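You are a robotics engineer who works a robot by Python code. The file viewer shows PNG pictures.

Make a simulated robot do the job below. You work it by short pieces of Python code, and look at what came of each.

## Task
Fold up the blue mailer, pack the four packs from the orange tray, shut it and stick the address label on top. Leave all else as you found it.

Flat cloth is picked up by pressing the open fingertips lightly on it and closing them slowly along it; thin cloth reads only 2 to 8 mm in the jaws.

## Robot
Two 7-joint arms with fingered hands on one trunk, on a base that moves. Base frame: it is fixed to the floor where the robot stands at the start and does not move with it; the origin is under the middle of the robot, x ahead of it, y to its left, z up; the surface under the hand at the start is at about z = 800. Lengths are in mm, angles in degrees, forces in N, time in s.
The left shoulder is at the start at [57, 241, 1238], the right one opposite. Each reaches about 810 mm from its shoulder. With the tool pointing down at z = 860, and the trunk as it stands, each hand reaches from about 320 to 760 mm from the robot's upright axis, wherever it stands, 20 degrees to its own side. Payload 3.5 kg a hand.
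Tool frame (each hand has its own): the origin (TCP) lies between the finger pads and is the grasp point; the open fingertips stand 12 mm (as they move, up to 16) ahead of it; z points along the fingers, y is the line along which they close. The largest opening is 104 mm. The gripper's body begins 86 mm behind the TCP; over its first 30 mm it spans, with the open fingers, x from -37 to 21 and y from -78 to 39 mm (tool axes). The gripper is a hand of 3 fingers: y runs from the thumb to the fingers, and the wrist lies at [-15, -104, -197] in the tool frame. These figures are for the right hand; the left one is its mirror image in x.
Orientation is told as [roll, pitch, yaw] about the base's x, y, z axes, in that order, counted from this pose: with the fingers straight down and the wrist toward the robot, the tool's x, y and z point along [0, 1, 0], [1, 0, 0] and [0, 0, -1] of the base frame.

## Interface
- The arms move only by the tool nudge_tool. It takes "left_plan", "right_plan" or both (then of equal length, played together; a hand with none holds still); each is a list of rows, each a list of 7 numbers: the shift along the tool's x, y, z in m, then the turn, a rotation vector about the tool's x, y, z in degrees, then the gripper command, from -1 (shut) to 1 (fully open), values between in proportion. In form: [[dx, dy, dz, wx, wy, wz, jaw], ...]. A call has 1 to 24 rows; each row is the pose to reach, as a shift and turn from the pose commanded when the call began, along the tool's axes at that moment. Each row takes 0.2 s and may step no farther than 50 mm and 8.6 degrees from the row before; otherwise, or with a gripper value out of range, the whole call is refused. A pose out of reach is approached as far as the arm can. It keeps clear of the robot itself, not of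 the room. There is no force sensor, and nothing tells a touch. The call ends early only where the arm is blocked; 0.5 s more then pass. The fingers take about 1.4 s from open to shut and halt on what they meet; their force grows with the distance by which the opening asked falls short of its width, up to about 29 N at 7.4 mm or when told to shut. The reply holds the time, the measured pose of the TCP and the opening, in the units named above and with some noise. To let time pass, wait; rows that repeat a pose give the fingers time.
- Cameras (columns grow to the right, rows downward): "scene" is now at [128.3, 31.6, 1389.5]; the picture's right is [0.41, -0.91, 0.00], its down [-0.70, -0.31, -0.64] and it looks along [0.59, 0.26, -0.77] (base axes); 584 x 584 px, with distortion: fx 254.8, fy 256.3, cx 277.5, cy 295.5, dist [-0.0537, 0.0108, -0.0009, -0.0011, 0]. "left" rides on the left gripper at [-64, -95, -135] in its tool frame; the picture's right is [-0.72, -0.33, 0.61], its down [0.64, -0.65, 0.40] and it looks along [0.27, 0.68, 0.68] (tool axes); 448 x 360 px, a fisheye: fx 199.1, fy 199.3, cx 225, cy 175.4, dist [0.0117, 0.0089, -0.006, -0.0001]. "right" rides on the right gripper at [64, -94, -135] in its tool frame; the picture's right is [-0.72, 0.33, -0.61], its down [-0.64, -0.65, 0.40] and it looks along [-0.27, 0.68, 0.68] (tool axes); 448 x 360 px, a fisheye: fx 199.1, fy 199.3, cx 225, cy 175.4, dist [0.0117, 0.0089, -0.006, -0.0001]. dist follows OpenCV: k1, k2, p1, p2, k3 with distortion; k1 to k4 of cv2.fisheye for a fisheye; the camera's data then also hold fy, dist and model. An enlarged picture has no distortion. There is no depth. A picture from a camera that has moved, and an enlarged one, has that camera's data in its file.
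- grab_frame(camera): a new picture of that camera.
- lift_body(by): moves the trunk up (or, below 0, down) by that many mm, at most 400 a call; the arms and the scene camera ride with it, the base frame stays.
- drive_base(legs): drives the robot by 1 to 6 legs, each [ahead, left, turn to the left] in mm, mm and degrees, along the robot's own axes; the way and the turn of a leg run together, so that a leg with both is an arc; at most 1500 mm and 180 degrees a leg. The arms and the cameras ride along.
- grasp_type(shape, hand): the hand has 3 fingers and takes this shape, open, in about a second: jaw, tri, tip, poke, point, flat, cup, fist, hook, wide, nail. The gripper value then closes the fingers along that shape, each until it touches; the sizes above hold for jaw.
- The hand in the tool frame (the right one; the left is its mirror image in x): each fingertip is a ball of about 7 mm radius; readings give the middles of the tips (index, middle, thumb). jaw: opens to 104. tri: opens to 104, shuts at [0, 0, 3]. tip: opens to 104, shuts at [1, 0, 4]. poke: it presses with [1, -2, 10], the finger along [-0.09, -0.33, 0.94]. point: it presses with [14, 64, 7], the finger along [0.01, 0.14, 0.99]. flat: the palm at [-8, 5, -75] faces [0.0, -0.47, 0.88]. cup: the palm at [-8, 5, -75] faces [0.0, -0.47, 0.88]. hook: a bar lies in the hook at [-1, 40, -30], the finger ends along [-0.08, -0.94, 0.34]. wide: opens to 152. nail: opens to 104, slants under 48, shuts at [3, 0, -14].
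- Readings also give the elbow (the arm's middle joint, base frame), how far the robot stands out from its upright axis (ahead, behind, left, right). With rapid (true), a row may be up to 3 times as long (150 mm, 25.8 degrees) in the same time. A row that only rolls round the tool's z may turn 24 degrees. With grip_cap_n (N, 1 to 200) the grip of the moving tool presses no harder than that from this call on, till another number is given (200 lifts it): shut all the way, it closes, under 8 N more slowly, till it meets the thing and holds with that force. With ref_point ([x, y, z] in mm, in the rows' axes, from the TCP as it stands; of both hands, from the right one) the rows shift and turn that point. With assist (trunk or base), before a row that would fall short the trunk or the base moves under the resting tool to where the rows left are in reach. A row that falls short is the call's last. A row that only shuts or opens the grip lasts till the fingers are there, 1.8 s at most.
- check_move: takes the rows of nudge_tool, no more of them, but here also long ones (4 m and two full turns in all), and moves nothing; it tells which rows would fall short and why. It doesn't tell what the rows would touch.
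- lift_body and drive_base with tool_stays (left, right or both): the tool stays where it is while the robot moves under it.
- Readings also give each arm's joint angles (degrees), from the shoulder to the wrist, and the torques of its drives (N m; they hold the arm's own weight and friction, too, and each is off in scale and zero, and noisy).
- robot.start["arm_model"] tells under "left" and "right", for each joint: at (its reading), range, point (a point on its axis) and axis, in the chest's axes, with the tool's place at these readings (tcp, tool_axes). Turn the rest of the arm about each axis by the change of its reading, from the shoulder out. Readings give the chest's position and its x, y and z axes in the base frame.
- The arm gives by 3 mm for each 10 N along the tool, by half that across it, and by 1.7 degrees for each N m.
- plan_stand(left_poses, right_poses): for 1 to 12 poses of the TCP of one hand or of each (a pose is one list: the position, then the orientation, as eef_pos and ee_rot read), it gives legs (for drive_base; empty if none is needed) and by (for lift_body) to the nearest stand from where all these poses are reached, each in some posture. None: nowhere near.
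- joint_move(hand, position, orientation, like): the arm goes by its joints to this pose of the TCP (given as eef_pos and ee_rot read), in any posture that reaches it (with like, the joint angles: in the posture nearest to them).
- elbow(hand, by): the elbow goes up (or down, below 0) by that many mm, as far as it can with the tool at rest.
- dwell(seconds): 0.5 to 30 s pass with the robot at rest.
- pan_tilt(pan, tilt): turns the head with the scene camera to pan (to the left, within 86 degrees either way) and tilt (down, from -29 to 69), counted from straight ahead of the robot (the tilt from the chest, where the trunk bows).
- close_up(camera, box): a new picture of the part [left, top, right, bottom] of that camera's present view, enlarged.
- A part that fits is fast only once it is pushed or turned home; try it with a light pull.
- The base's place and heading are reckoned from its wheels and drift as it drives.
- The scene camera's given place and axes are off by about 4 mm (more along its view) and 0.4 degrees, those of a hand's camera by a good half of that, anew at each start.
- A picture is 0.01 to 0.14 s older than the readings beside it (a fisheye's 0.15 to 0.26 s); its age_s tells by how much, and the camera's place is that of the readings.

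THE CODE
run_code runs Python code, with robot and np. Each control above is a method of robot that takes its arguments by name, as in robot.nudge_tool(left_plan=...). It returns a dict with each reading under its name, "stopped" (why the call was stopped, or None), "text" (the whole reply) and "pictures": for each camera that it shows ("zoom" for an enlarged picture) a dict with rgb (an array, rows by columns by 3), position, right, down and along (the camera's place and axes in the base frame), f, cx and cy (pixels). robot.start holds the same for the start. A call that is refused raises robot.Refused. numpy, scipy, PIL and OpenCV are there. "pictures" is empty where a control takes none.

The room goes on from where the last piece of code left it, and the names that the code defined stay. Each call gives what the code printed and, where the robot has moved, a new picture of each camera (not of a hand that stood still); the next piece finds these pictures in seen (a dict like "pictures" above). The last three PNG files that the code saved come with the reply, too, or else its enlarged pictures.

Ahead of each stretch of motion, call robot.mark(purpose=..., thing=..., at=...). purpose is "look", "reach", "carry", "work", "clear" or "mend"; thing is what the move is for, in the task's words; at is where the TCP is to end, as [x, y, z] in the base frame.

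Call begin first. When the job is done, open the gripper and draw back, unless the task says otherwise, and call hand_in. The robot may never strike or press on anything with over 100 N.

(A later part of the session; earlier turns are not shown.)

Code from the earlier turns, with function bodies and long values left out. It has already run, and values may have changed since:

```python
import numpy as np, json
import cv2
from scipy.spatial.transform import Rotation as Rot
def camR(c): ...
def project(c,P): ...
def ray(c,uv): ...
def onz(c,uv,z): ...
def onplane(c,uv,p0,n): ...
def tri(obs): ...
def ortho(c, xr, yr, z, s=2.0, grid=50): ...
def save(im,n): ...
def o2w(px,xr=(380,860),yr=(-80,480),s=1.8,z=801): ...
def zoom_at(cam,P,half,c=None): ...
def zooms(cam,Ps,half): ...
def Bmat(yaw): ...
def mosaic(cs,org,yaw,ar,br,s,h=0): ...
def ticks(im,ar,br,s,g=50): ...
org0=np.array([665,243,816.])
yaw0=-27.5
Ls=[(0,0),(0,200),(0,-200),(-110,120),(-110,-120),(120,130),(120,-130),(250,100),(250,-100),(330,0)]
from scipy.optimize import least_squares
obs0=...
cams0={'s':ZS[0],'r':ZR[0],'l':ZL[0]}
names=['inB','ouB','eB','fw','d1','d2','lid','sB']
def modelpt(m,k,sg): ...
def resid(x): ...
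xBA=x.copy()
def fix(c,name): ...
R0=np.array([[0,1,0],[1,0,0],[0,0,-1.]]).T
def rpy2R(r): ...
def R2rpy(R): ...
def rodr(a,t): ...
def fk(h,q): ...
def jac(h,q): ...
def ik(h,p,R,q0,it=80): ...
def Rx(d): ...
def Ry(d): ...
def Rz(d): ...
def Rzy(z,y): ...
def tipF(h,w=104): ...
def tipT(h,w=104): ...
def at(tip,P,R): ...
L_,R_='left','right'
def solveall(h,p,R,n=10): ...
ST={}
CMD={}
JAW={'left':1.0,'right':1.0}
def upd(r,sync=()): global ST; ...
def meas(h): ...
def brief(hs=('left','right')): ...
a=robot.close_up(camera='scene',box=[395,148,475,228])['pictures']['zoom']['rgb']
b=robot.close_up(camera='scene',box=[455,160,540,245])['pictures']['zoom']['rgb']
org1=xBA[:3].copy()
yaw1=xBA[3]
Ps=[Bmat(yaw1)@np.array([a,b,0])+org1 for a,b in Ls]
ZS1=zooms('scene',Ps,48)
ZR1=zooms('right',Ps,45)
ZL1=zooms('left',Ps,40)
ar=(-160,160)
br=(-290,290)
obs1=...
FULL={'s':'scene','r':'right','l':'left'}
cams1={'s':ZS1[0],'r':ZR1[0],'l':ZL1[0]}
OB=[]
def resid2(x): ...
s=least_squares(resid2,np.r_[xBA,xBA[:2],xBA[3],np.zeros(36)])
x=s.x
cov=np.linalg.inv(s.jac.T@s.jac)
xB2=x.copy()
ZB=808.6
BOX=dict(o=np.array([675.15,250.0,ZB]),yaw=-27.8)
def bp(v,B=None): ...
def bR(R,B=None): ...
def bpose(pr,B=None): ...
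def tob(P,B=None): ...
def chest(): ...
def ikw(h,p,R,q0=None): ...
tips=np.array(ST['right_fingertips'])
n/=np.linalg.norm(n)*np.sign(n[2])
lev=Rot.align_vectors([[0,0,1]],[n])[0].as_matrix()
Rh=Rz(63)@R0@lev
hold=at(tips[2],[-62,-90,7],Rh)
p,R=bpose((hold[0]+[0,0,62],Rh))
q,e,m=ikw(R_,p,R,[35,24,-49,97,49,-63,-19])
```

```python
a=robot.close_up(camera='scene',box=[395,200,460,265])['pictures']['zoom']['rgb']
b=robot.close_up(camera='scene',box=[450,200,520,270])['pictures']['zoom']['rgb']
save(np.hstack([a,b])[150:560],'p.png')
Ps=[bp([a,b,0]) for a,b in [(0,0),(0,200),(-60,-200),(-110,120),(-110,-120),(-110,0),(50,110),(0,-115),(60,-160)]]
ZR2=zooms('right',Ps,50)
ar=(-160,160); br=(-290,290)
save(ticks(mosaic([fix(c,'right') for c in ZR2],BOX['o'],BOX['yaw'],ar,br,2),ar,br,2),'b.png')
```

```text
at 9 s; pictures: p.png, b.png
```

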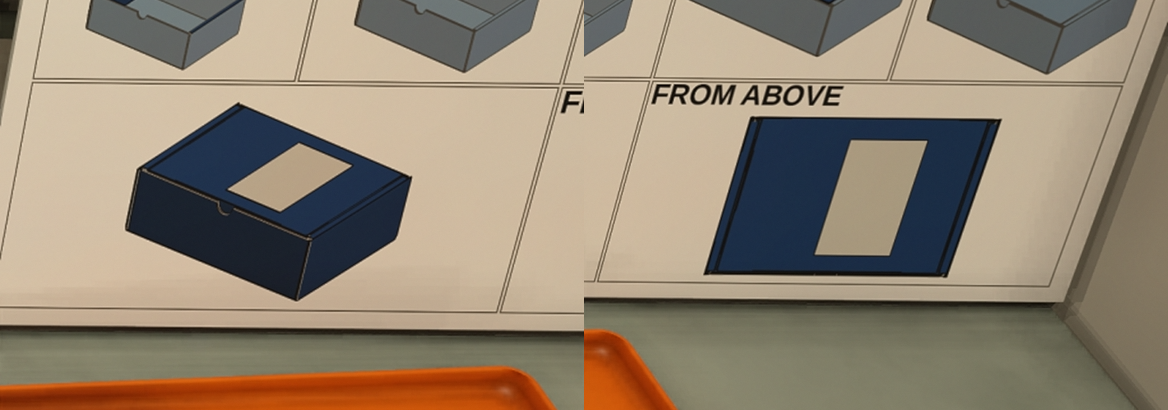

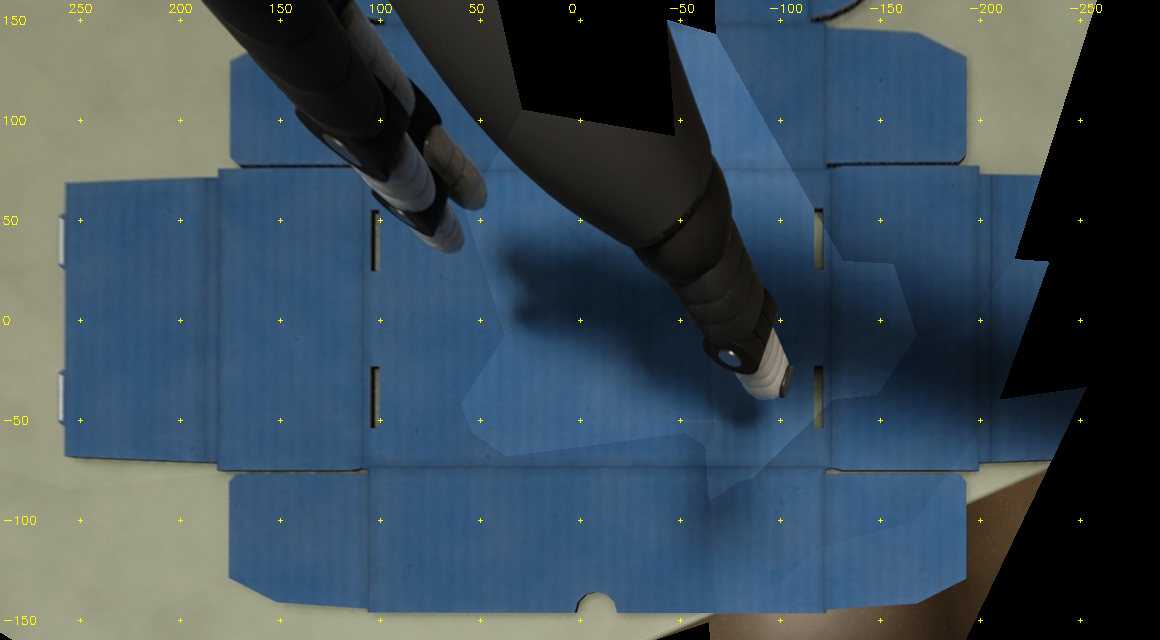

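```python
obs2={('inB',1):(66,184),('inF',1):(65,456),('ouB',1):(218.5,170),('ouF',1):(218,470),('ouB',-1):(979,166.5),('ouF',-1):(979,469.5),('eB',1):(230.5,61),('eB',-1):(966.5,57),('eF',1):(229.5,577),('eF',-1):(966,578.5),('fw',1):(368.5,612),('fw',-1):(826,612.5),('sB',1):(375.5,240),('sF',1):(375.5,397.5),('sB',-1):(818.5,239),('sF',-1):(818.5,397.5)}
c=ZR2[0]; cf=fix(c,'right')
OB2=[(2,'r',c,k,camR(cf)@(bp([160-py/2,290-px/2,0])-cf['position'])) for k,(px,py) in obs2.items()]
def resid3(x,sp=.4,sr=.05):
    m={n:x[4+2*i:6+2*i] for i,n in enumerate(names)}; r=[]
    orgs=[x[:3],np.r_[x[38:40],x[2]]]; yaws=[x[3],x[40]]
    for j,cn in enumerate('srl'):
        d=x[20+6*j:26+6*j]; r+=list(d[:3]/(np.array([3,3,5.]) if cn=='s' else np.array([1.8,1.8,2.8])))+list(d[3:]/(0.3 if cn=='s' else 0.22))
    r+=list(x[41:]/np.tile([sp,sp,sp,sr,sr,sr],9))
    for s_,cn,c,(k,sg),v in OB+OB2:
        j='srl'.index(cn); d=x[20+6*j:26+6*j]+x[41+18*s_+6*j:47+18*s_+6*j]; Rc=camR(c); s1=min(s_,1)
        pos=c['position']+Rc.T@d[:3]; w=Rc.T@(v+np.cross(np.radians(d[3:]),v)); Q=pos+w*(x[2]-pos[2])/w[2]
        r+=list((Q-(Bmat(yaws[s1])@modelpt(m,k,sg)+orgs[s1]))[:2]/0.4)
    return np.array(r)
for sp,sr in ((.4,.05),(1.5,.15)):
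    s=least_squares(resid3,np.r_[xB2,np.zeros(18)],args=(sp,sr)); x=s.x; cov=np.linalg.inv(s.jac.T@s.jac)
    print(x[:4].round(2),x[38:41].round(2),np.sqrt(np.diag(cov))[[2,38,39,40]].round(2)); print({n:x[4+2*i:6+2*i].round(1).tolist() for i,n in enumerate(names)}); print(x[20:38].reshape(3,6).round(2)); print(x[41:].reshape(9,6).round(2)[[0,1,2,3,4,5,7]]); print(np.sum(s.fun**2))
print(ZR2[0]['position'],[z['position'] for z in ZR2[1:4]],ST['robot x, y, heading'])
```

```text
[681.1  241.15 800.35 -27.96] [683.86 245.28 -27.9 ] [1.68 0.87 0.78 0.12]
{'inB': [70.9, 276.3], 'ouB': [77.9, 196.9], 'eB': [133.9, 190.4], 'fw': [-151.7, 118.3], 'd1': [271.9, 176.0], 'd2': [218.2, 176.1], 'lid': [301.6, 110.4], 'sB': [40.6, 114.7]}
[[ 1.56 -0.45  0.41 -0.13  0.51  0.3 ]
 [ 3.93 -0.9   3.74  0.11  0.08 -0.03]
 [-0.18  0.59  5.65 -0.09 -0.01  0.05]]
[[ 0.06  0.19 -0.05 -0.02  0.04  0.02]
 [ 0.32  0.34 -0.47 -0.07 -0.01 -0.05]
 [-0.48 -0.08  0.55 -0.02 -0.05 -0.06]
 [-0.03 -0.2   0.05  0.01 -0.02 -0.01]
 [ 0.1  -0.05  0.22 -0.03 -0.   -0.01]
 [ 0.47  0.11 -0.43  0.01  0.05  0.06]
 [-0.22 -0.34  0.33  0.11  0.02  0.06]]
153.88888290877827
[675.04 241.1  804.5  -27.86] [679.08 247.3  -27.83] [2.72 2.13 1.55 0.15]
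{'inB': [70.1, 273.5], 'ouB': [77.1, 194.9], 'eB': [132.5, 188.5], 'fw': [-150.1, 117.1], 'd1': [269.2, 174.1], 'd2': [216.1, 174.3], 'lid': [298.6, 109.3], 'sB': [40.2, 113.5]}
[[ 0.56  0.37  1.73 -0.13  0.39  0.22]
 [ 2.21 -0.81  0.78  0.13  0.03 -0.08]
 [ 0.25  0.65  2.84 -0.11 -0.05 -0.01]]
[[-0.17  0.35  0.24 -0.    0.1   0.02]
 [ 0.76  0.91 -0.56 -0.06 -0.   -0.09]
 [-0.5   0.25  1.32 -0.03 -0.07 -0.08]
 [ 0.31 -0.26 -0.09 -0.03  0.    0.03]
 [ 0.84  0.65  0.63 -0.09 -0.03 -0.02]
 [ 0.67  0.2  -0.5  -0.02  0.05  0.08]
 [-0.06 -2.13  0.15  0.2   0.05  0.07]]
114.21360371904346
[ 508.3  231.4 1011.7] [array([ 508.3,  231.4, 1011.7]), array([ 508.3,  231.4, 1011.7]), array([ 508.3,  231.4, 1011.7])] [111.1, 284.0, -4.1]
at 9 s; pictures: none, as the robot has not moved
```

```python
from scipy.spatial.transform import Slerp, RotationSpline
from scipy.interpolate import PchipInterpolator
def rv(Ra,Rb): return np.degrees(Rot.from_matrix(Ra.T@Rb).as_rotvec())
def w2j(w): return float(np.clip(w/52-1,-1,1))
def path(h,wps,start=None,j0=None):
    """wps: list of (p,R,jaw or None,n rows); smooth through them"""
    p0,Ra=start or CMD[h]; js=[JAW[h] if j0 is None else j0]; ts=[0]; ps=[p0]; Rs=[Ra]
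    for p,R,j,n in wps:
        ts.append(ts[-1]+n); ps.append(np.array(p,float)); Rs.append(Rs[-1] if R is None else R); js.append(js[-1] if j is None else j)
    t=np.arange(1,ts[-1]+1); P=PchipInterpolator(ts,np.array(ps))(t); RR=Slerp(ts,Rot.from_matrix(np.array(Rs)))(t).as_matrix(); J=np.interp(t,ts,js)
    return [(P[i],RR[i],float(J[i])) for i in range(len(t))]
def torows(h,pl,base=None):
    p0,Ra=base or CMD[h]
    return [[*(Ra.T@(p-p0)/1000).tolist(),*rv(Ra,R).tolist(),j] for p,R,j in pl]
def steps(h,pl):
    q=[CMD[h]]+[a[:2] for a in pl]
    return max(np.linalg.norm(a[0]-b[0]) for a,b in zip(q,q[1:])),max(np.linalg.norm(rv(a[1],b[1])) for a,b in zip(q,q[1:]))
def pad(pls):
    n=max(len(v) for v in pls.values()); return {h:v+[v[-1]]*(n-len(v)) for h,v in pls.items()},n
def play(left=None,right=None,**kw):
    pls,n=pad({h:v for h,v in (('left',left),('right',right)) if v})
    for h in pls:
        s=steps(h,pls[h]); assert s[0]<49.9 and s[1]<8.55,(h,s)
    k=int(np.ceil(n/24)); cuts=[int(round(i*n/k)) for i in range(k+1)]
    for a,b in zip(cuts,cuts[1:]):
        r=upd(robot.nudge_tool(**{h+'_plan':torows(h,pls[h][a:b]) for h in pls},**kw))
        for h in pls: CMD[h]=pls[h][b-1][:2]; JAW[h]=pls[h][b-1][2]
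        if r['stopped']:
            print('STOPPED',r['stopped'],'rows',a,b); print(r['text'][:400]); break
    return r
def check(left=None,right=None):
    pls,n=pad({h:v for h,v in (('left',left),('right',right)) if v})
    for h in pls: print(h,'steps',np.round(steps(h,pls[h]),1),len(pls[h]))
    idx=np.unique(np.round(np.linspace(0,n-1,min(n,24))).astype(int))
    print(robot.check_move(**{h+'_plan':torows(h,[pls[h][i] for i in idx]) for h in pls})['text'])
def tipsw(h):
    p,R=meas(h); return np.array([p+R@np.array(t) for t in ST[h+'_fingertips']])
BOX=dict(o=np.array([678,244.,803.5]),yaw=-27.85)
p,R=bpose(hold)
pl=path(R_,[(p+[0,0,12],R,None,4),(p+[0,0,-3],R,None,4)])
play(right=pl); brief(['right']); print(ST['right_joint torques'],ST['right_fingertips']); print(tipsw(R_).round(1))
```

```text
right pos [630.  226.9 812.5] rot [-1.1, -1.4, 34.9] w 103.4 err [ 0.7 -0.5  2.8] [ 0.  -0.3 -0.3] q [44, 16, -58, 83, 30, -56, 14]
t 10.4 stopped None
[10.93, -0.88, 1.97, 3.36, -0.19, 0.32, 0.05] [[5.7, 58.1, 3.2], [-11.3, 58.8, 3.5], [-0.2, -60.1, 1.6]]
[[674.5 264.8 810.6]
 [684.8 251.3 810.7]
 [580.9 192.4 809.4]]
at 10 s; pictures: scene, right
```

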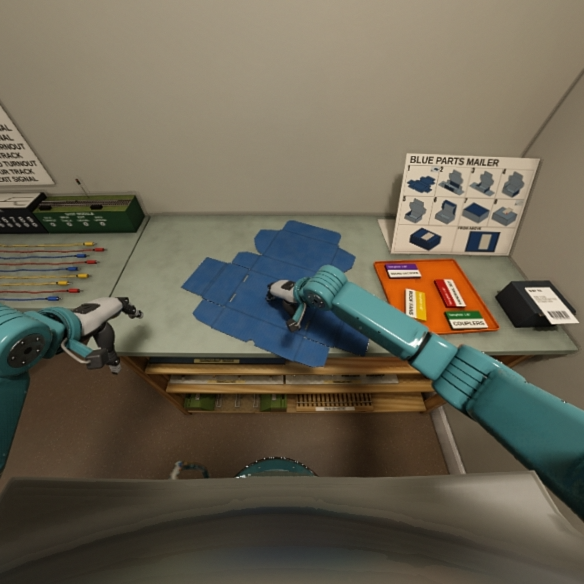

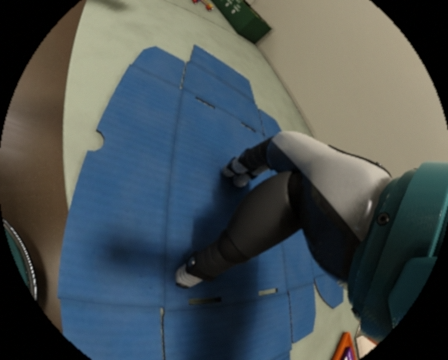

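```python
def resid4(x): return np.r_[resid3(x,1.0,.1),(x[2]-802.7)/0.7]
s=least_squares(resid4,np.r_[xB2,np.zeros(18)]); x=s.x; xB3=x.copy()
print(x[:4].round(2),x[38:41].round(2)); print({n:x[4+2*i:6+2*i].round(1).tolist() for i,n in enumerate(names)}); print(x[20:38].reshape(3,6).round(2))
CAMOFF={'scene':x[20:26].copy(),'right':x[26:32].copy(),'left':x[32:38].copy()}
ZB=802.7; BOX=dict(o=np.r_[x[38:40],ZB],yaw=x[40])
a=robot.close_up(camera='right',box=[160,235,235,310])['pictures']['zoom']['rgb']
b=robot.close_up(camera='right',box=[205,135,280,210])['pictures']['zoom']['rgb']
c=cv2.resize(robot.close_up(camera='scene',box=[255,265,335,345])['pictures']['zoom']['rgb'],(448,448),interpolation=cv2.INTER_AREA)
save(np.hstack([a,b,c]),'p.png')
Ps=[bp([a,b,0]) for a,b in [(0,0),(0,200),(-60,-200),(-110,120),(-110,-120),(-110,0),(50,110),(0,-115),(60,-160),(-150,50)]]
ZR3=zooms('right',Ps,55); ZS3=zooms('scene',Ps,48)
ar=(-200,100); br=(-290,290)
save(np.vstack([ticks(mosaic([fix(c,n) for c in cs],BOX['o'],BOX['yaw'],ar,br,2),ar,br,2) for n,cs in (('right',ZR3),('scene',ZS3))]),'b.png')
print([tob(t).round(1) for t in tipsw(R_)])
```

```text
[677.46 241.33 802.7  -27.88] [680.99 246.6  -27.84]
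{'inB': [70.5, 274.7], 'ouB': [77.5, 195.8], 'eB': [133.1, 189.4], 'fw': [-150.8, 117.7], 'd1': [270.4, 174.9], 'd2': [217.1, 175.1], 'lid': [300.0, 109.8], 'sB': [40.4, 114.0]}
[[ 0.96  0.11  0.98 -0.14  0.44  0.24]
 [ 2.87 -0.91  1.85  0.13  0.05 -0.08]
 [ 0.14  0.83  3.87 -0.12 -0.05 -0.  ]]
[array([-14.3,  13. ,   7.9]), array([1.2, 5.9, 8. ]), array([-63.2, -94.7,   6.7])]
at 10 s; pictures: p.png, b.png
```

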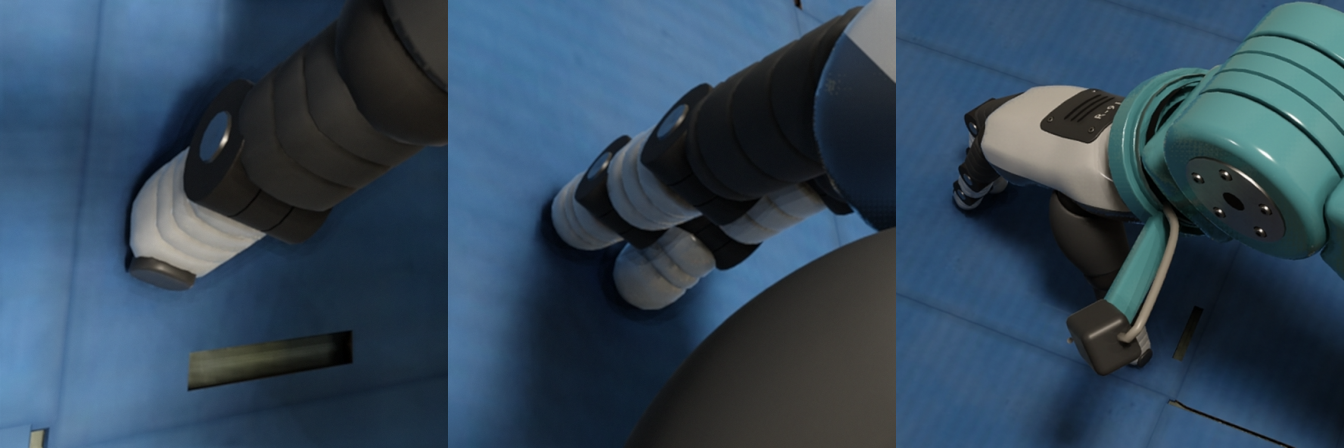

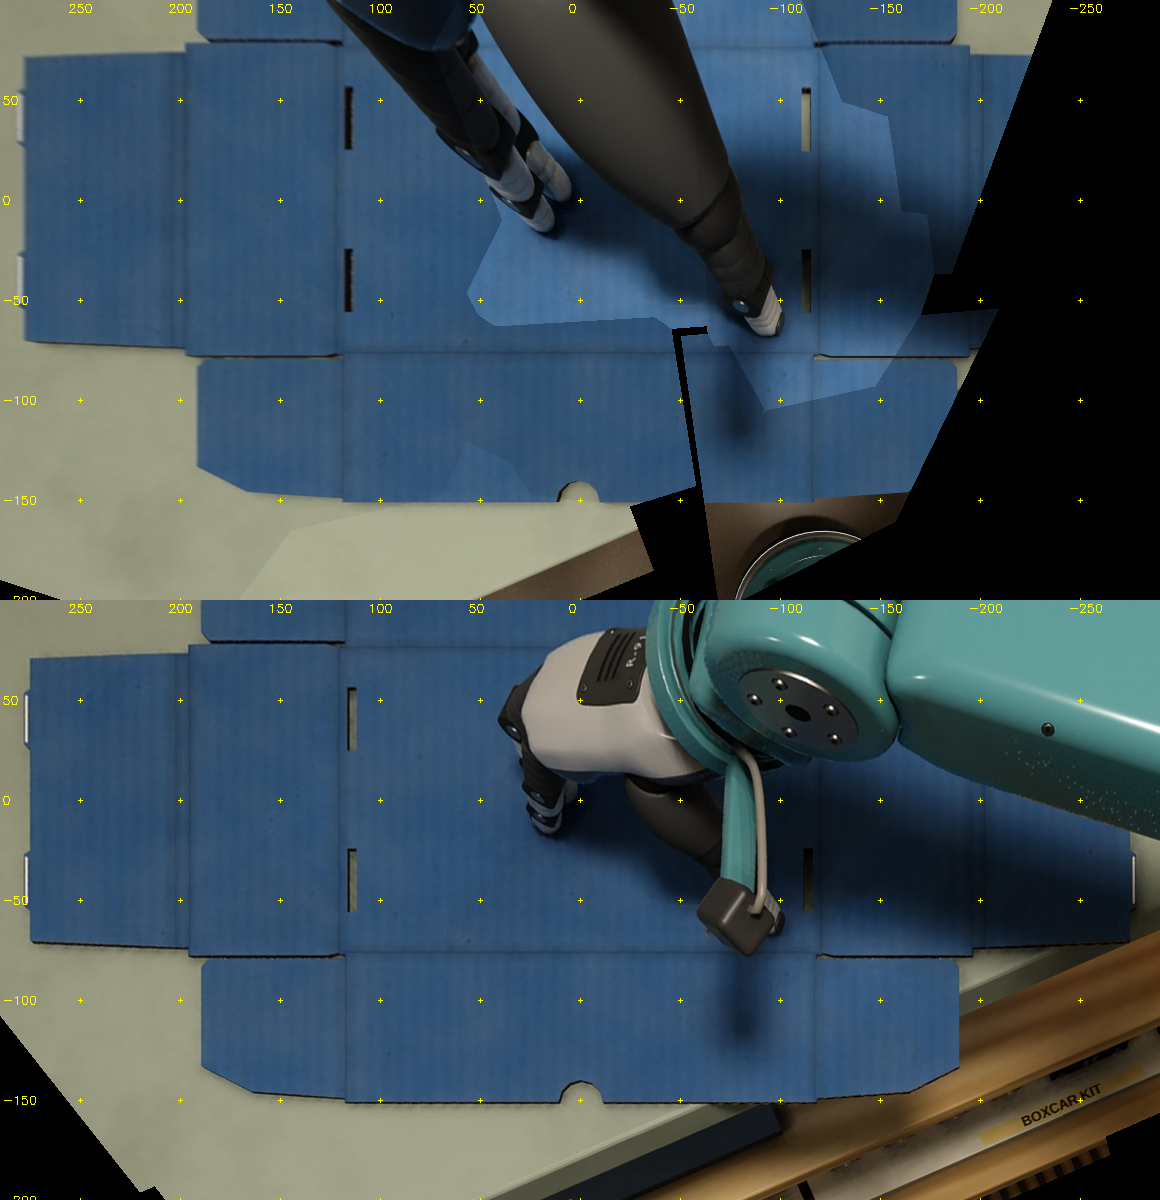

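```python
def rot_about(pr,P,M): return (np.array(P)+M@(pr[0]-np.array(P)),M@pr[1])
def axrot(ax,deg): ax=np.array(ax,float); return Rot.from_rotvec(ax/np.linalg.norm(ax)*np.radians(deg)).as_matrix()
robot.mark(purpose="carry",thing="blue mailer",at=[512,212,812])
p,R=CMD[R_]; th=tipsw(R_)[2]; yv=R[:,1]; ax=np.cross([0,0,1],yv)
p2,R2=rot_about((p,R),th,axrot(ax,1.6))
print((p2+R2@tipF(R_))-(p+R@tipF(R_)))
play(right=path(R_,[(p2,R2,None,2)])); brief(['right']); print(ST['right_joint torques'],ST['right_fingertips']); print(tipsw(R_).round(1))
```

```text
[-0.08536626 -0.06012886 -3.31692279]
right pos [631.  225.8 813.1] rot [-1.3, -0.5, 34.9] w 103.4 err [ 1.7 -1.6  5.1] [ 0.3 -1.  -0.3] q [45, 16, -58, 82, 30, -57, 14]
t 11.4 stopped None
[10.07, -0.33, 1.46, 1.22, 0.09, -0.21, -0.03] [[5.7, 58.1, 3.2], [-11.3, 57.5, 4.4], [-0.2, -60.1, 1.6]]
[[675.5 263.7 810.3]
 [684.7 249.4 809.5]
 [581.9 191.2 811. ]]
at 11 s; pictures: scene
```

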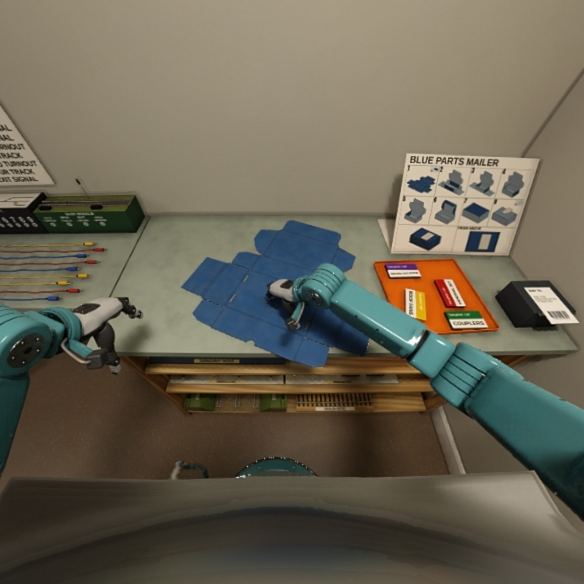

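```python
def mir(poly,sa=1,sb=1): return [(a*sa,b*sb) for a,b in poly]
rect=lambda a0,a1,b0,b1:[(a0,b0),(a1,b0),(a1,b1),(a0,b1)]
A0,B0=76.3,119.5
ear=[(79,117.7),(79,184),(82,189.4),(133,189.4),(146,164),(149,117.7)]
dust=[(153,109.8),(157,123),(168,139),(186,156),(217,175),(270.4,175),(293,109.8)]
PAN={'base':(None,None,None,rect(-A0,A0,-B0,B0)),
'front':('base',(-A0,0),(0,1,0),rect(-150.8,-A0,-117.7,117.7)),
'back':('base',(A0,0),(0,-1,0),rect(A0,151.5,-117.7,117.7)),
'lid':('back',(151.5,0),(0,-1,0),rect(151.5,300,-109.8,109.8)),
'tuck':('lid',(300,0),(0,-1,0),[(300,-104.5),(348,-104.5),(362,-98.5),(368,-84.5),(368,84.5),(362,98.5),(348,104.5),(300,104.5)])}
for S,sg in (('L',1),('R',-1)):
    PAN['eF'+S]=('front',(0,117.7*sg),(sg,0,0),mir(ear,-1,sg)); PAN['eB'+S]=('back',(0,117.7*sg),(sg,0,0),mir(ear,1,sg))
    PAN['d'+S]=('lid',(0,109.8*sg),(sg,0,0),mir(dust,1,sg))
    PAN['o'+S]=('base',(0,B0*sg),(sg,0,0),mir(rect(-77.5,77.5,B0,195.8),1,sg))
    PAN['s'+S]=('o'+S,(0,195.8*sg),(sg,0,0),mir(rect(-73.5,73.5,195.8,202),1,sg))
    PAN['i'+S]=('s'+S,(0,202*sg),(sg,0,0),mir([(-73.3,202),(73.3,202),(70.5,274.7),(-70.5,274.7)],1,sg))
HZ=-1.35
def ptf(ang,B=None):
    B=B or BOX; T={}
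    for n,(par,pt,ax,poly) in PAN.items():
        if par is None:
            M=Ry(-ang.get('tilt',0)); e=np.array([ang.get('edge',-33),0,-2.7]); T[n]=(Rz(B['yaw'])@M,B['o']+Rz(B['yaw'])@(e-M@e))
        else:
            Rp,tp=T[par]; M=axrot(ax,ang.get(n,0)); e=np.array([*pt,HZ]); T[n]=(Rp@M,tp+Rp@(e-M@e))
    return T
def ppt(n,v,ang,B=None):
    M,t=ptf(ang,B)[n]; return M@np.array(v,float)+t
def overlay(c,ang,B=None,only=None,h=0,col=(255,255,0),im=None):
    im=c['rgb'].copy() if im is None else im; T=ptf(ang,B)
    for n,(par,pt,ax,poly) in PAN.items():
        if only and n not in only: continue
        P=np.array([(*p,h) for p in poly+[poly[0]]]); P=np.vstack([np.linspace(a,b,8) for a,b in zip(P,P[1:])])@T[n][0].T+T[n][1]
        uv=project(c,P)
        if np.abs(uv).max()<5000: cv2.polylines(im,[np.round(uv*8).astype(np.int32)],False,col,1,cv2.LINE_AA,3)
    return im
def handsph(h,w):
    s=1 if h==R_ else -1; f=w/104; out=[]
    def cap(nm,a,b,ra,rb,n):
        for t in np.linspace(0,1,n): p=(1-t)*np.array(a,float)+t*np.array(b,float); out.append((nm,p*[s,1,1],(1-t)*ra+t*rb))
    for nm,x,xm in (('idx',6,9),('mid',-11,-14)):
        tip=(x,7+52*f,3.5); dip=(x,20+45*f,-15-5*f); pip=((x+xm)/2,33+24*f,-38-9*f); mcp=(xm,22,-80)
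        cap(nm+'Tip',tip,tip,7,7,1); cap(nm,np.array(tip)*.6+np.array(dip)*.4,dip,7,8.5,2); cap(nm,dip,pip,8.5,9.5,4); cap(nm,pip,mcp,9.5,11,4)
    tip=(0,-8-52*f,2); ip=(-1,-17-40*f,-22); cap('thTip',tip,tip,7.5,7.5,1); cap('th',np.array(tip)*.6+np.array(ip)*.4,ip,8,10,2); cap('th',ip,(-5,-45,-95),10,18,7)
    cap('palm',(4,15,-90),(0,-40,-120),18,24,4); cap('palm',(-18,15,-90),(-18,-40,-120),18,24,4)
    cap('wrist',(-15,-66,-146),(-15,-104,-197),43,55,3); cap('cam',(66,-100,-141),(20,-75,-150),20,12,4)
    return out
def pdist(P,n,T):
    L=(P-T[n][1])@T[n][0]; poly=np.array(PAN[n][3],np.float32)
    d=np.array([max(0,-cv2.pointPolygonTest(poly,(float(l[0]),float(l[1])),True)) for l in L]); return np.hypot(d,np.maximum(np.abs(L[:,2]-HZ)-1.35,0))
EDGE=dict(o=np.array([515.1,257.9,800.]),yaw=-4.4)
def sph(h,pose,j):
    S=handsph(h,(j+1)*52); return [s[0] for s in S],np.array([pose[0]+pose[1]@s[1] for s in S]),np.array([s[2] for s in S])
def clear(h,pose,j,ang,B=None,thr=8,other=None):
    nm,P,r=sph(h,pose,j); T=ptf(ang,B); out=[]
    ds={n:pdist(P,n,T)-r for n in PAN}
    E=tob(P,EDGE); ds['table']=np.hypot(np.maximum(-E[:,0],0),np.maximum(np.maximum(E[:,2],0),-E[:,2]-30))-r
    if other is not None:
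        n2,P2,r2=sph(L_ if h==R_ else R_,other[:2],other[2]); ds['hand']=(np.linalg.norm(P[:,None]-P2[None],axis=2)-r2).min(1)-r-10
    for n,d in ds.items():
        i=d.argmin()
        if d[i]<thr: out.append(f'{n}:{nm[i]} {d[i]:.0f}')
    return out
BOX1=dict(BOX); BOX2=dict(o=np.array([548.5,249.4,ZB]),yaw=-4.4)
def carry(pose,B1,B2,ts):
    dy=B2['yaw']-B1['yaw']; M=Rz(dy)[:2,:2]; pole=np.r_[np.linalg.solve(np.eye(2)-M,B2['o'][:2]-M@B1['o'][:2]),0]
    return [rot_about(pose,pole,Rz(dy*t)) for t in ts]
ease=lambda n:[(1-np.cos(np.pi*(i+1)/n))/2*.6+.4*(i+1)/n for i in range(n)]
plR=[(p,R,1.0) for p,R in carry(CMD[R_],BOX1,BOX2,ease(16))]
Rl0=Ry(-15)@Rz(15)@Rzy([0,-np.cos(.33),-np.sin(.33)],[0,0,-1])
hovL=bpose(at(tipF(L_),[176,222,18],Rl0),BOX2)
plL=path(L_,[(hovL[0]+[-40,25,35],Rot.from_matrix(CMD[L_][1]).as_matrix()@Rot.from_rotvec(np.radians(rv(CMD[L_][1],hovL[1]))*.7).as_matrix(),None,10),(hovL[0],hovL[1],None,6)])
check(plL,plR)
for i in (3,7,11,15): print(i,clear(L_,plL[i][:2],1,{},BOX2,25,plR[i]))
print(clear(L_,plL[-1][:2],1,{'tilt':18},BOX2,25))
```

```text
left steps [28.9  8. ] 16
right steps [10.2  2. ] 16
every row is in reach
left fingertips at the last pose, as now bent (base frame): [[749.0, 458.0, 824.0], [734.0, 454.0, 819.0], [722.0, 423.0, 933.0]]
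right fingertips at the last pose, as now bent (base frame): [[535.0, 263.0, 805.0], [549.0, 254.0, 805.0], [478.0, 159.0, 808.0]]
3 []
7 []
11 []
15 ['table:mid 10']
['table:mid 10']
at 11 s; pictures: scene
```

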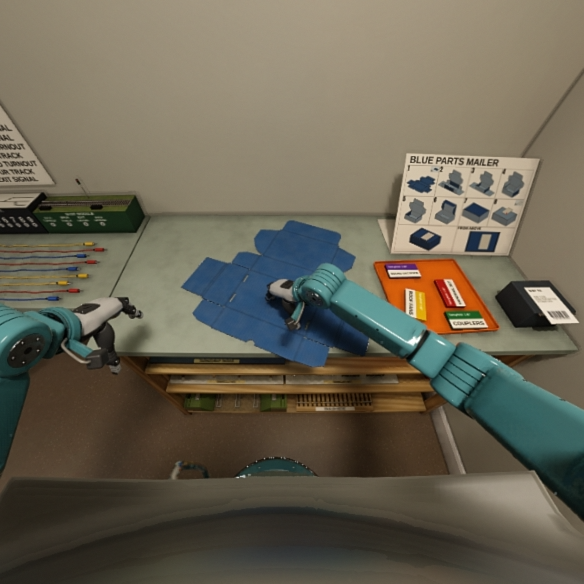

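```python
robot.mark(purpose="carry",thing="blue mailer",at=plR[-1][0].tolist())
play(plL,plR); brief(); print(ST['right_joint torques'],ST['right_fingertips']); print([tob(t,BOX2).round(1) for t in tipsw(R_)])
BOX=dict(BOX2)
def view(cam,P,half,ang=None,size=None,only=None,B=None):
    z=fix(zoom_at(cam,P,half),cam); im=z['rgb'] if ang is None else overlay(z,ang,B,only)
    return z,(im if size is None else cv2.resize(im,(size,size),interpolation=cv2.INTER_AREA))
z,im=view('scene',bp([60,0,0]),125,{}); save(im,'a.png')
```

```text
left pos [732.5 440.5 878.2] rot [-45.4, 69.3, 57.3] w 103.7 err [ 1.  -2.8  0.8] [-0.1 -0.1 -0.3] q [38, 12, 2, 66, 46, -81, 93]
right pos [512.4 213.5 813. ] rot [-1.1, -0.7, 58.2] w 103.6 err [3.7 2.3 5. ] [ 0.9 -0.7 -0.4] q [38, 32, -63, 106, 42, -55, -1]
t 15.1 stopped None
[7.38, 1.9, 0.82, 2.03, 0.47, -0.68, -0.03] [[5.7, 58.1, 3.2], [-10.4, 58.8, 3.6], [-0.2, -60.1, 1.6]]
[array([-11.5,  15.6,   7.7]), array([3.1, 8.9, 7.6]), array([-60.7, -92. ,   8. ])]
at 15 s; pictures: scene, right, left, a.png
```

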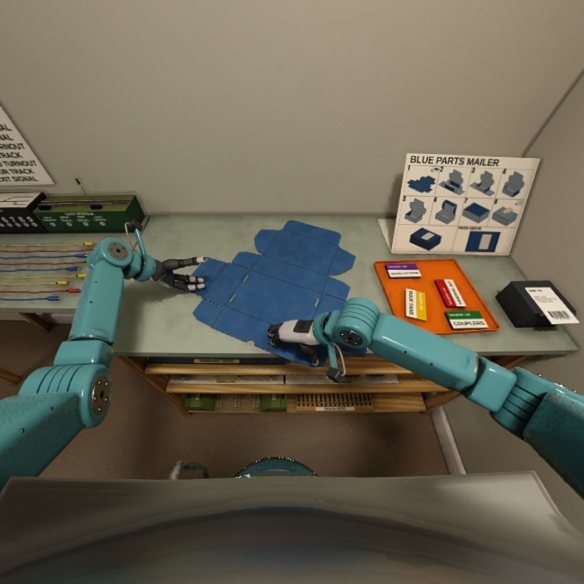

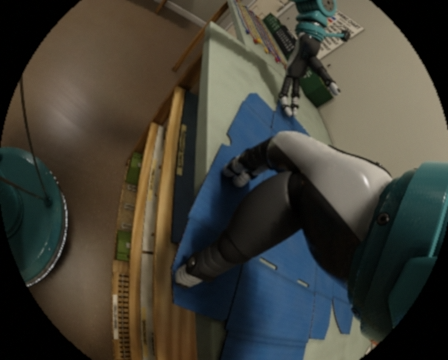

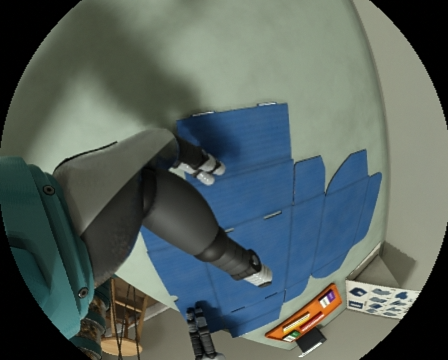

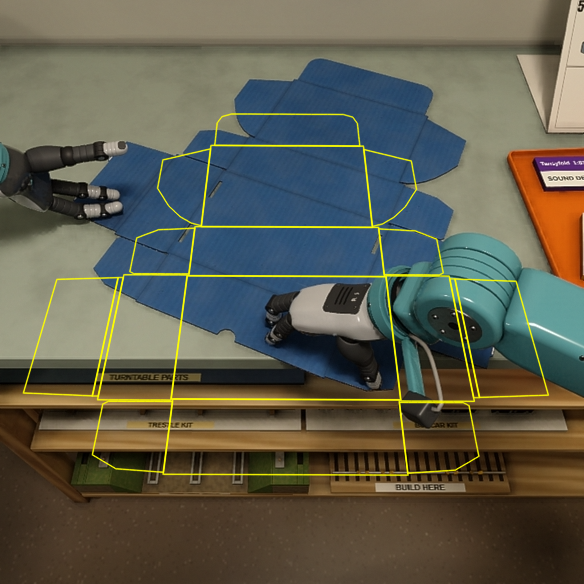

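```python
BOX=dict(BOX1)
Ps=[bp([a,b,0]) for a,b in [(0,0),(-60,-200),(-110,120),(-110,-120),(-110,0),(50,110),(0,-115),(60,-160),(-150,50)]]
ZR3=zooms('right',Ps,55); ZS3=zooms('scene',Ps,48)
ar=(-200,100); br=(-230,200)
save(np.hstack([ticks(mosaic([fix(c,n) for c in cs],BOX['o'],BOX['yaw'],ar,br,1.6),ar,br,1.6) for n,cs in (('right',ZR3),('scene',ZS3))]),'b.png')
def ori(yaw=0,pitch=0,roll=0): return Rz(yaw)@Ry(-pitch)@Rx(roll)@R0
def slerp(Ra,Rb,t): return Ra@Rot.from_rotvec(np.radians(rv(Ra,Rb))*t).as_matrix()
def tpath(h,tipf,wps,start=None,j0=None,B=None):
    """waypoints of a fingertip in the box frame: (P,R,w,n)"""
    B=B or BOX; p0,Ra=start or CMD[h]; j0=JAW[h] if j0 is None else j0
    st=(p0+Ra@tipf(h,(j0+1)*52),Ra)
    pl=path(h,[(bp(P,B),None if R is None else bR(R,B),None if w is None else w2j(w),n) for P,R,w,n in wps],st,j0)
    return [(p-R@tipf(h,(j+1)*52),R,j) for p,R,j in pl]
def tcp0(h,w): return np.zeros(3)
def nowR(h,B=None): B=B or BOX; return Rz(B['yaw']).T@CMD[h][1]
def ikpath(h,pl):
    q=np.array(ST[h+'_joint angles']); out=[]
    for p,R,j in pl:
        q,e,m=ikw(h,p,R,q); out.append((round(e),round(m)))
    print(h,'ik worst err',max(o[0] for o in out),'min margin',min(o[1] for o in out),'end q',q.round().astype(int).tolist())
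Rf0=ori(28,55); Ra=nowR(R_)
plR=tpath(R_,tipT,[([-150,-165,22],slerp(Ra,Rf0,.2),90,3),([-180,-152,5],slerp(Ra,Rf0,.65),62,6),([-170,-144,-25],Rf0,50,5),([-141,-130,-26],Rf0,50,4)])
Rhl=ori(8,0,-25); Ra=nowR(L_)
plL=tpath(L_,tipF,[([-5,170,50],slerp(Ra,Rhl,.4),70,6),([12,55,40],slerp(Ra,Rhl,.92),15,7),([15,38,20],Rhl,4,2),([15,38,7+3.6-3.5],Rhl,4,3)])
check(plL,plR); ikpath(L_,plL); ikpath(R_,plR)
for i in range(0,18): print(i,clear(L_,plL[i][:2],plL[i][2],{},None,12,plR[i]),clear(R_,plR[i][:2],plR[i][2],{},None,8))
```

```text
left steps [17.3  8.2] 18
right steps [12.2  5.9] 18
every row is in reach
left fingertips at the last pose, as now bent (base frame): [[756.0, 248.0, 814.0], [762.0, 262.0, 806.0], [648.0, 294.0, 813.0]]
right fingertips at the last pose, as now bent (base frame): [[549.0, 203.0, 851.0], [551.0, 186.0, 852.0], [481.0, 197.0, 755.0]]
left ik worst err 0 min margin 39 end q [54, 16, -61, 59, 58, -38, 23]
right ik worst err 0 min margin 22 end q [7, 20, -67, 90, -93, -63, 111]
0 [] ['eFR:thTip 5']
1 [] []
2 [] []
3 [] []
4 [] []
5 [] []
6 [] []
7 [] []
8 [] []
9 [] []
10 [] []
11 [] []
12 [] []
13 [] []
14 ['base:midTip 9'] []
15 ['base:midTip 4', 'table:midTip 6'] []
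16 ['base:midTip -1', 'table:midTip 2'] []
17 ['base:midTip -3', 'table:midTip -1'] ['eFR:th 8', 'table:thTip 8']
at 15 s; pictures: scene, b.png
```

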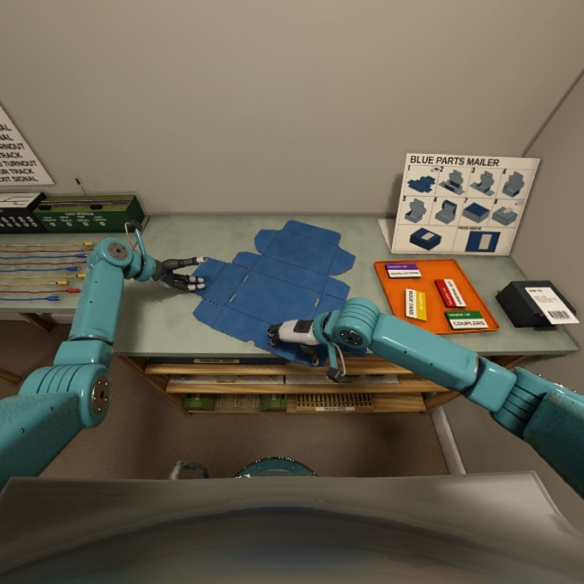

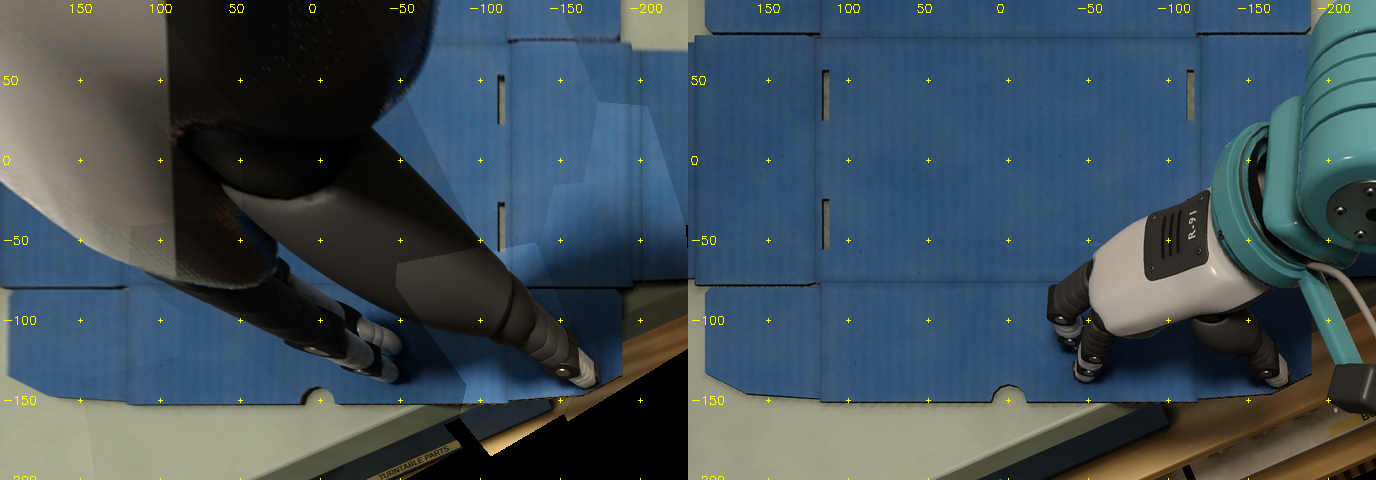

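```python
robot.mark(purpose="reach",thing="front wall of the blue mailer",at=plR[-1][0].tolist())
play(plL,plR); brief()
def tipsb(h): print(h,'tips',[tob(t).round(1).tolist() for t in tipsw(h)],'local',ST[h+'_fingertips'],'tq',ST[h+'_joint torques'])
tipsb(L_); tipsb(R_)
_,a=view('right',bp([-141,-130,-15]),45,None,448); _,b=view('scene',bp([-100,-80,0]),60,None,448); _,c=view('left',bp([-40,0,0]),80,None,448)
save(np.hstack([a,b,c]),'a.png')
```

```text
left pos [705.4 273.8 817.7] rot [-25.0, -0.4, -19.7] w 6.0 err [ 2.1 -1.7  3.7] [-0.1 -0.4  0.1] q [44, 7, -35, 60, 44, -49, 11]
right pos [513.5 196.2 805.2] rot [-0.1, -54.7, 0.1] w 49.8 err [ 0.9 -1.3  0.7] [-0.1  0.3 -0.1] q [-7, 10, -44, 90, -112, -45, 115]
t 19.4 stopped None
left tips [[14.5, 31.5, 15.4], [13.3, 45.2, 8.8], [5.4, 34.6, 14.5]] local [[-4.4, 5.0, 1.7], [10.8, 5.7, 1.8], [-0.1, -3.6, 0.6]] tq [8.78, -0.22, 1.51, 2.6, -0.05, -0.32, -0.1]
right tips [[-108.0, -107.6, 26.2], [-100.8, -122.3, 25.9], [-139.1, -131.7, -25.9]] local [[5.7, 31.9, 4.1], [-10.7, 31.4, 3.8], [-1.1, -33.0, 2.5]] tq [1.77, -1.5, -0.66, 6.08, -0.58, -0.37, 0.03]
at 19 s; pictures: scene, right, left, a.png
```

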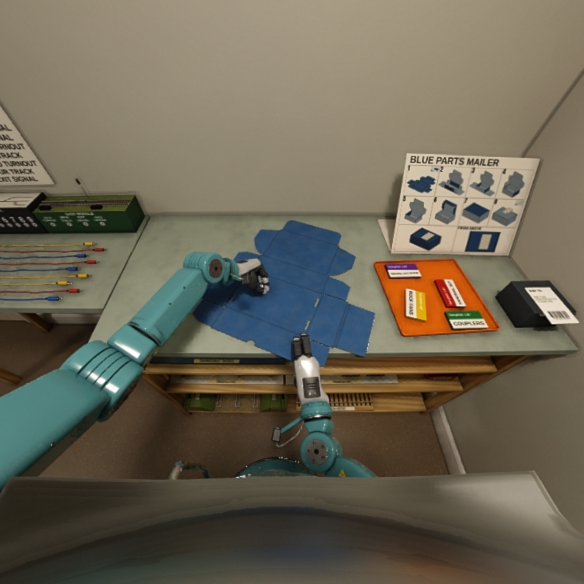

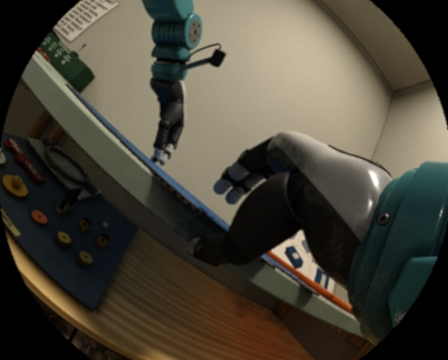

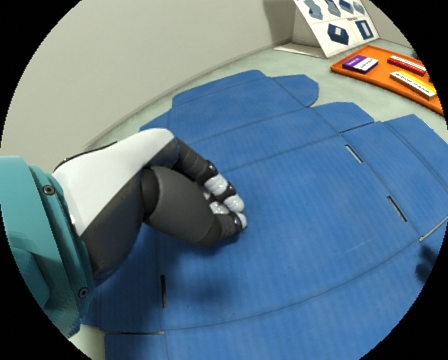

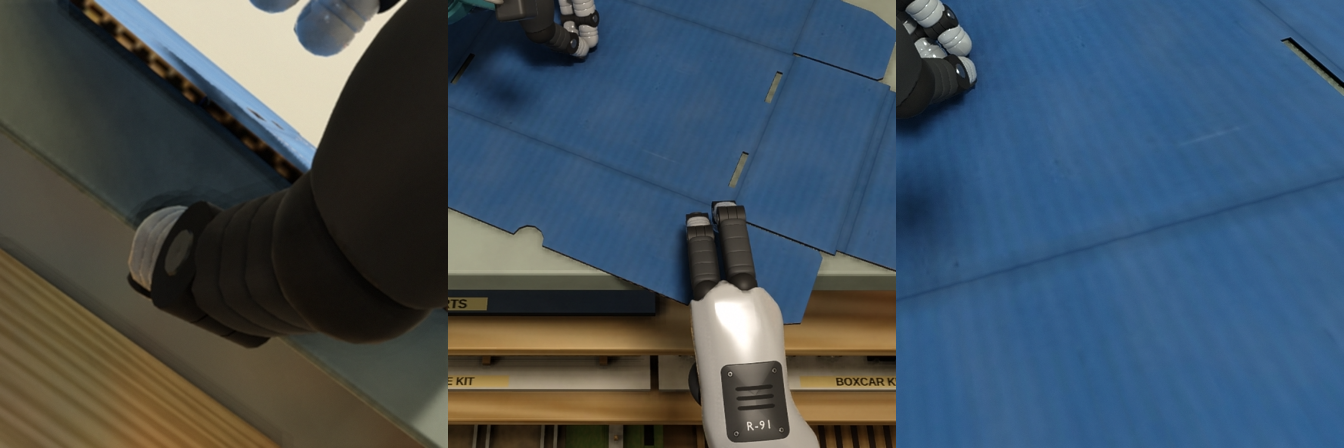

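```python
def fwpt(th,b,r=60,off=8.9):
    t=np.radians(th); return [-A0-r*np.cos(t)-off*np.sin(t),b,HZ+r*np.sin(t)-off*np.cos(t)]
robot.mark(purpose="work",thing="front wall of the blue mailer",at=bp([-100,-90,65]).tolist())
plR=tpath(R_,tipT,[([-140,-128,-5],ori(27,55),None,3),([-137,-122,9],ori(25,53),None,2),(fwpt(30,-108,57),ori(21,48),None,2),(fwpt(50,-92,58),ori(15,38),None,3)])
for i,(p,R,j) in enumerate(plR): print(i,clear(R_,(p,R),j,{'front':[0,0,7,12,18,24,30,36,44,50][i]},None,3,(*CMD[L_],JAW[L_])))
play(right=plR); brief(); tipsb(L_); tipsb(R_)
_,a=view('right',bp([-110,-60,30]),110,{'front':50},448,['front','eFR','eFL','base']); _,b=view('scene',bp([-70,0,0]),90,{'front':50},448,['front','eFR','eFL','base']); _,c=view('left',bp([-100,-60,30]),110,{'front':50},448,['front','eFR','eFL','base'])
save(np.hstack([a,b,c]),'a.png')
```

```text
0 []
1 ['eFR:th -3']
2 ['eFR:th -1']
3 ['eFR:th -2']
4 ['front:thTip 2', 'eFR:th -2']
5 ['front:th -1', 'eFR:th -1']
6 ['front:th -2', 'eFR:th -1']
7 ['front:th -2', 'eFR:th 2']
8 ['front:th 1']
9 ['front:thTip 1']
left pos [707.5 273.8 822.7] rot [-24.8, -1.1, -19.7] w 3.7 err [ 4.2 -1.7  8.7] [-0.2 -1.1  0.1] q [44, 7, -35, 60, 44, -49, 12]
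right pos [554.7 215.1 861.3] rot [-0.2, -38.0, -12.7] w 50.4 err [-0.6 -1.  -0.3] [-0.2  0.   0. ] q [20, 13, -69, 103, -56, -81, 81]
t 22.8 stopped None
left tips [[20.0, 30.7, 19.2], [21.6, 46.9, 11.0], [1.3, 34.1, 16.7]] local [[-5.9, 8.3, 3.8], [11.9, 12.1, 4.7], [0.4, -9.7, 3.3]] tq [4.6, 0.62, -0.42, -0.47, -0.22, -1.64, -0.15]
right tips [[-71.7, -74.1, 75.0], [-68.0, -90.1, 75.0], [-120.3, -94.3, 36.3]] local [[5.7, 31.9, 4.1], [-10.7, 31.4, 3.8], [-1.1, -33.0, 2.5]] tq [10.96, -3.8, 2.67, 6.53, -2.12, 0.6, 0.21]
at 23 s; pictures: scene, right, left, a.png
```

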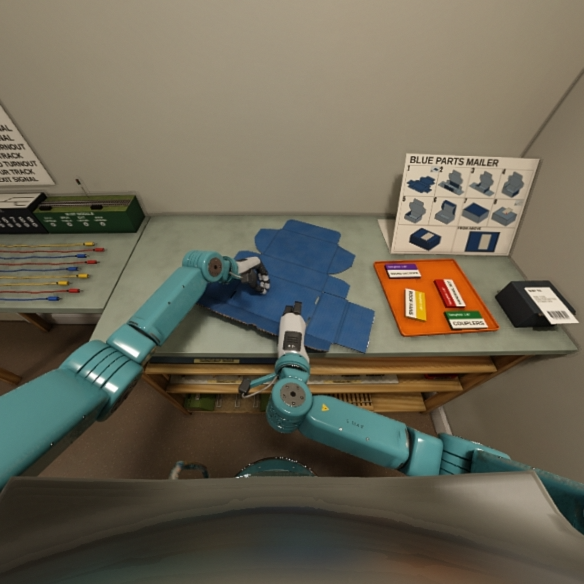

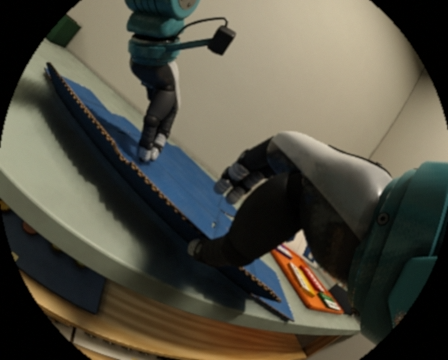

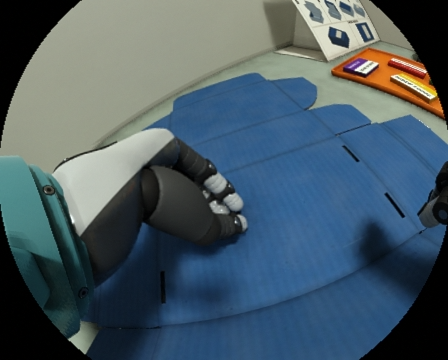

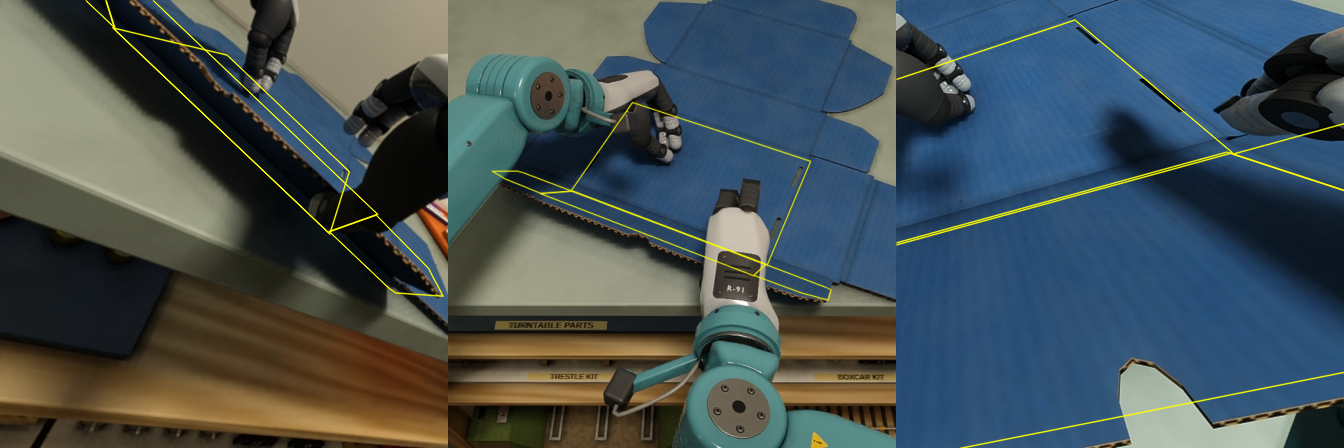

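```python
zA,a=view('scene',bp([-20,0,0]),80); zB,b=view('right',bp([-110,-20,30]),125); zC,c=view('left',bp([-30,-40,0]),130)
save(cv2.resize(a,None,fx=1.5,fy=1.5,interpolation=cv2.INTER_CUBIC),'a.png'); save(cv2.resize(np.hstack([b,c]),None,fx=1.5,fy=1.5,interpolation=cv2.INTER_CUBIC),'b.png')
```

```text
at 23 s; pictures: a.png, b.png
```

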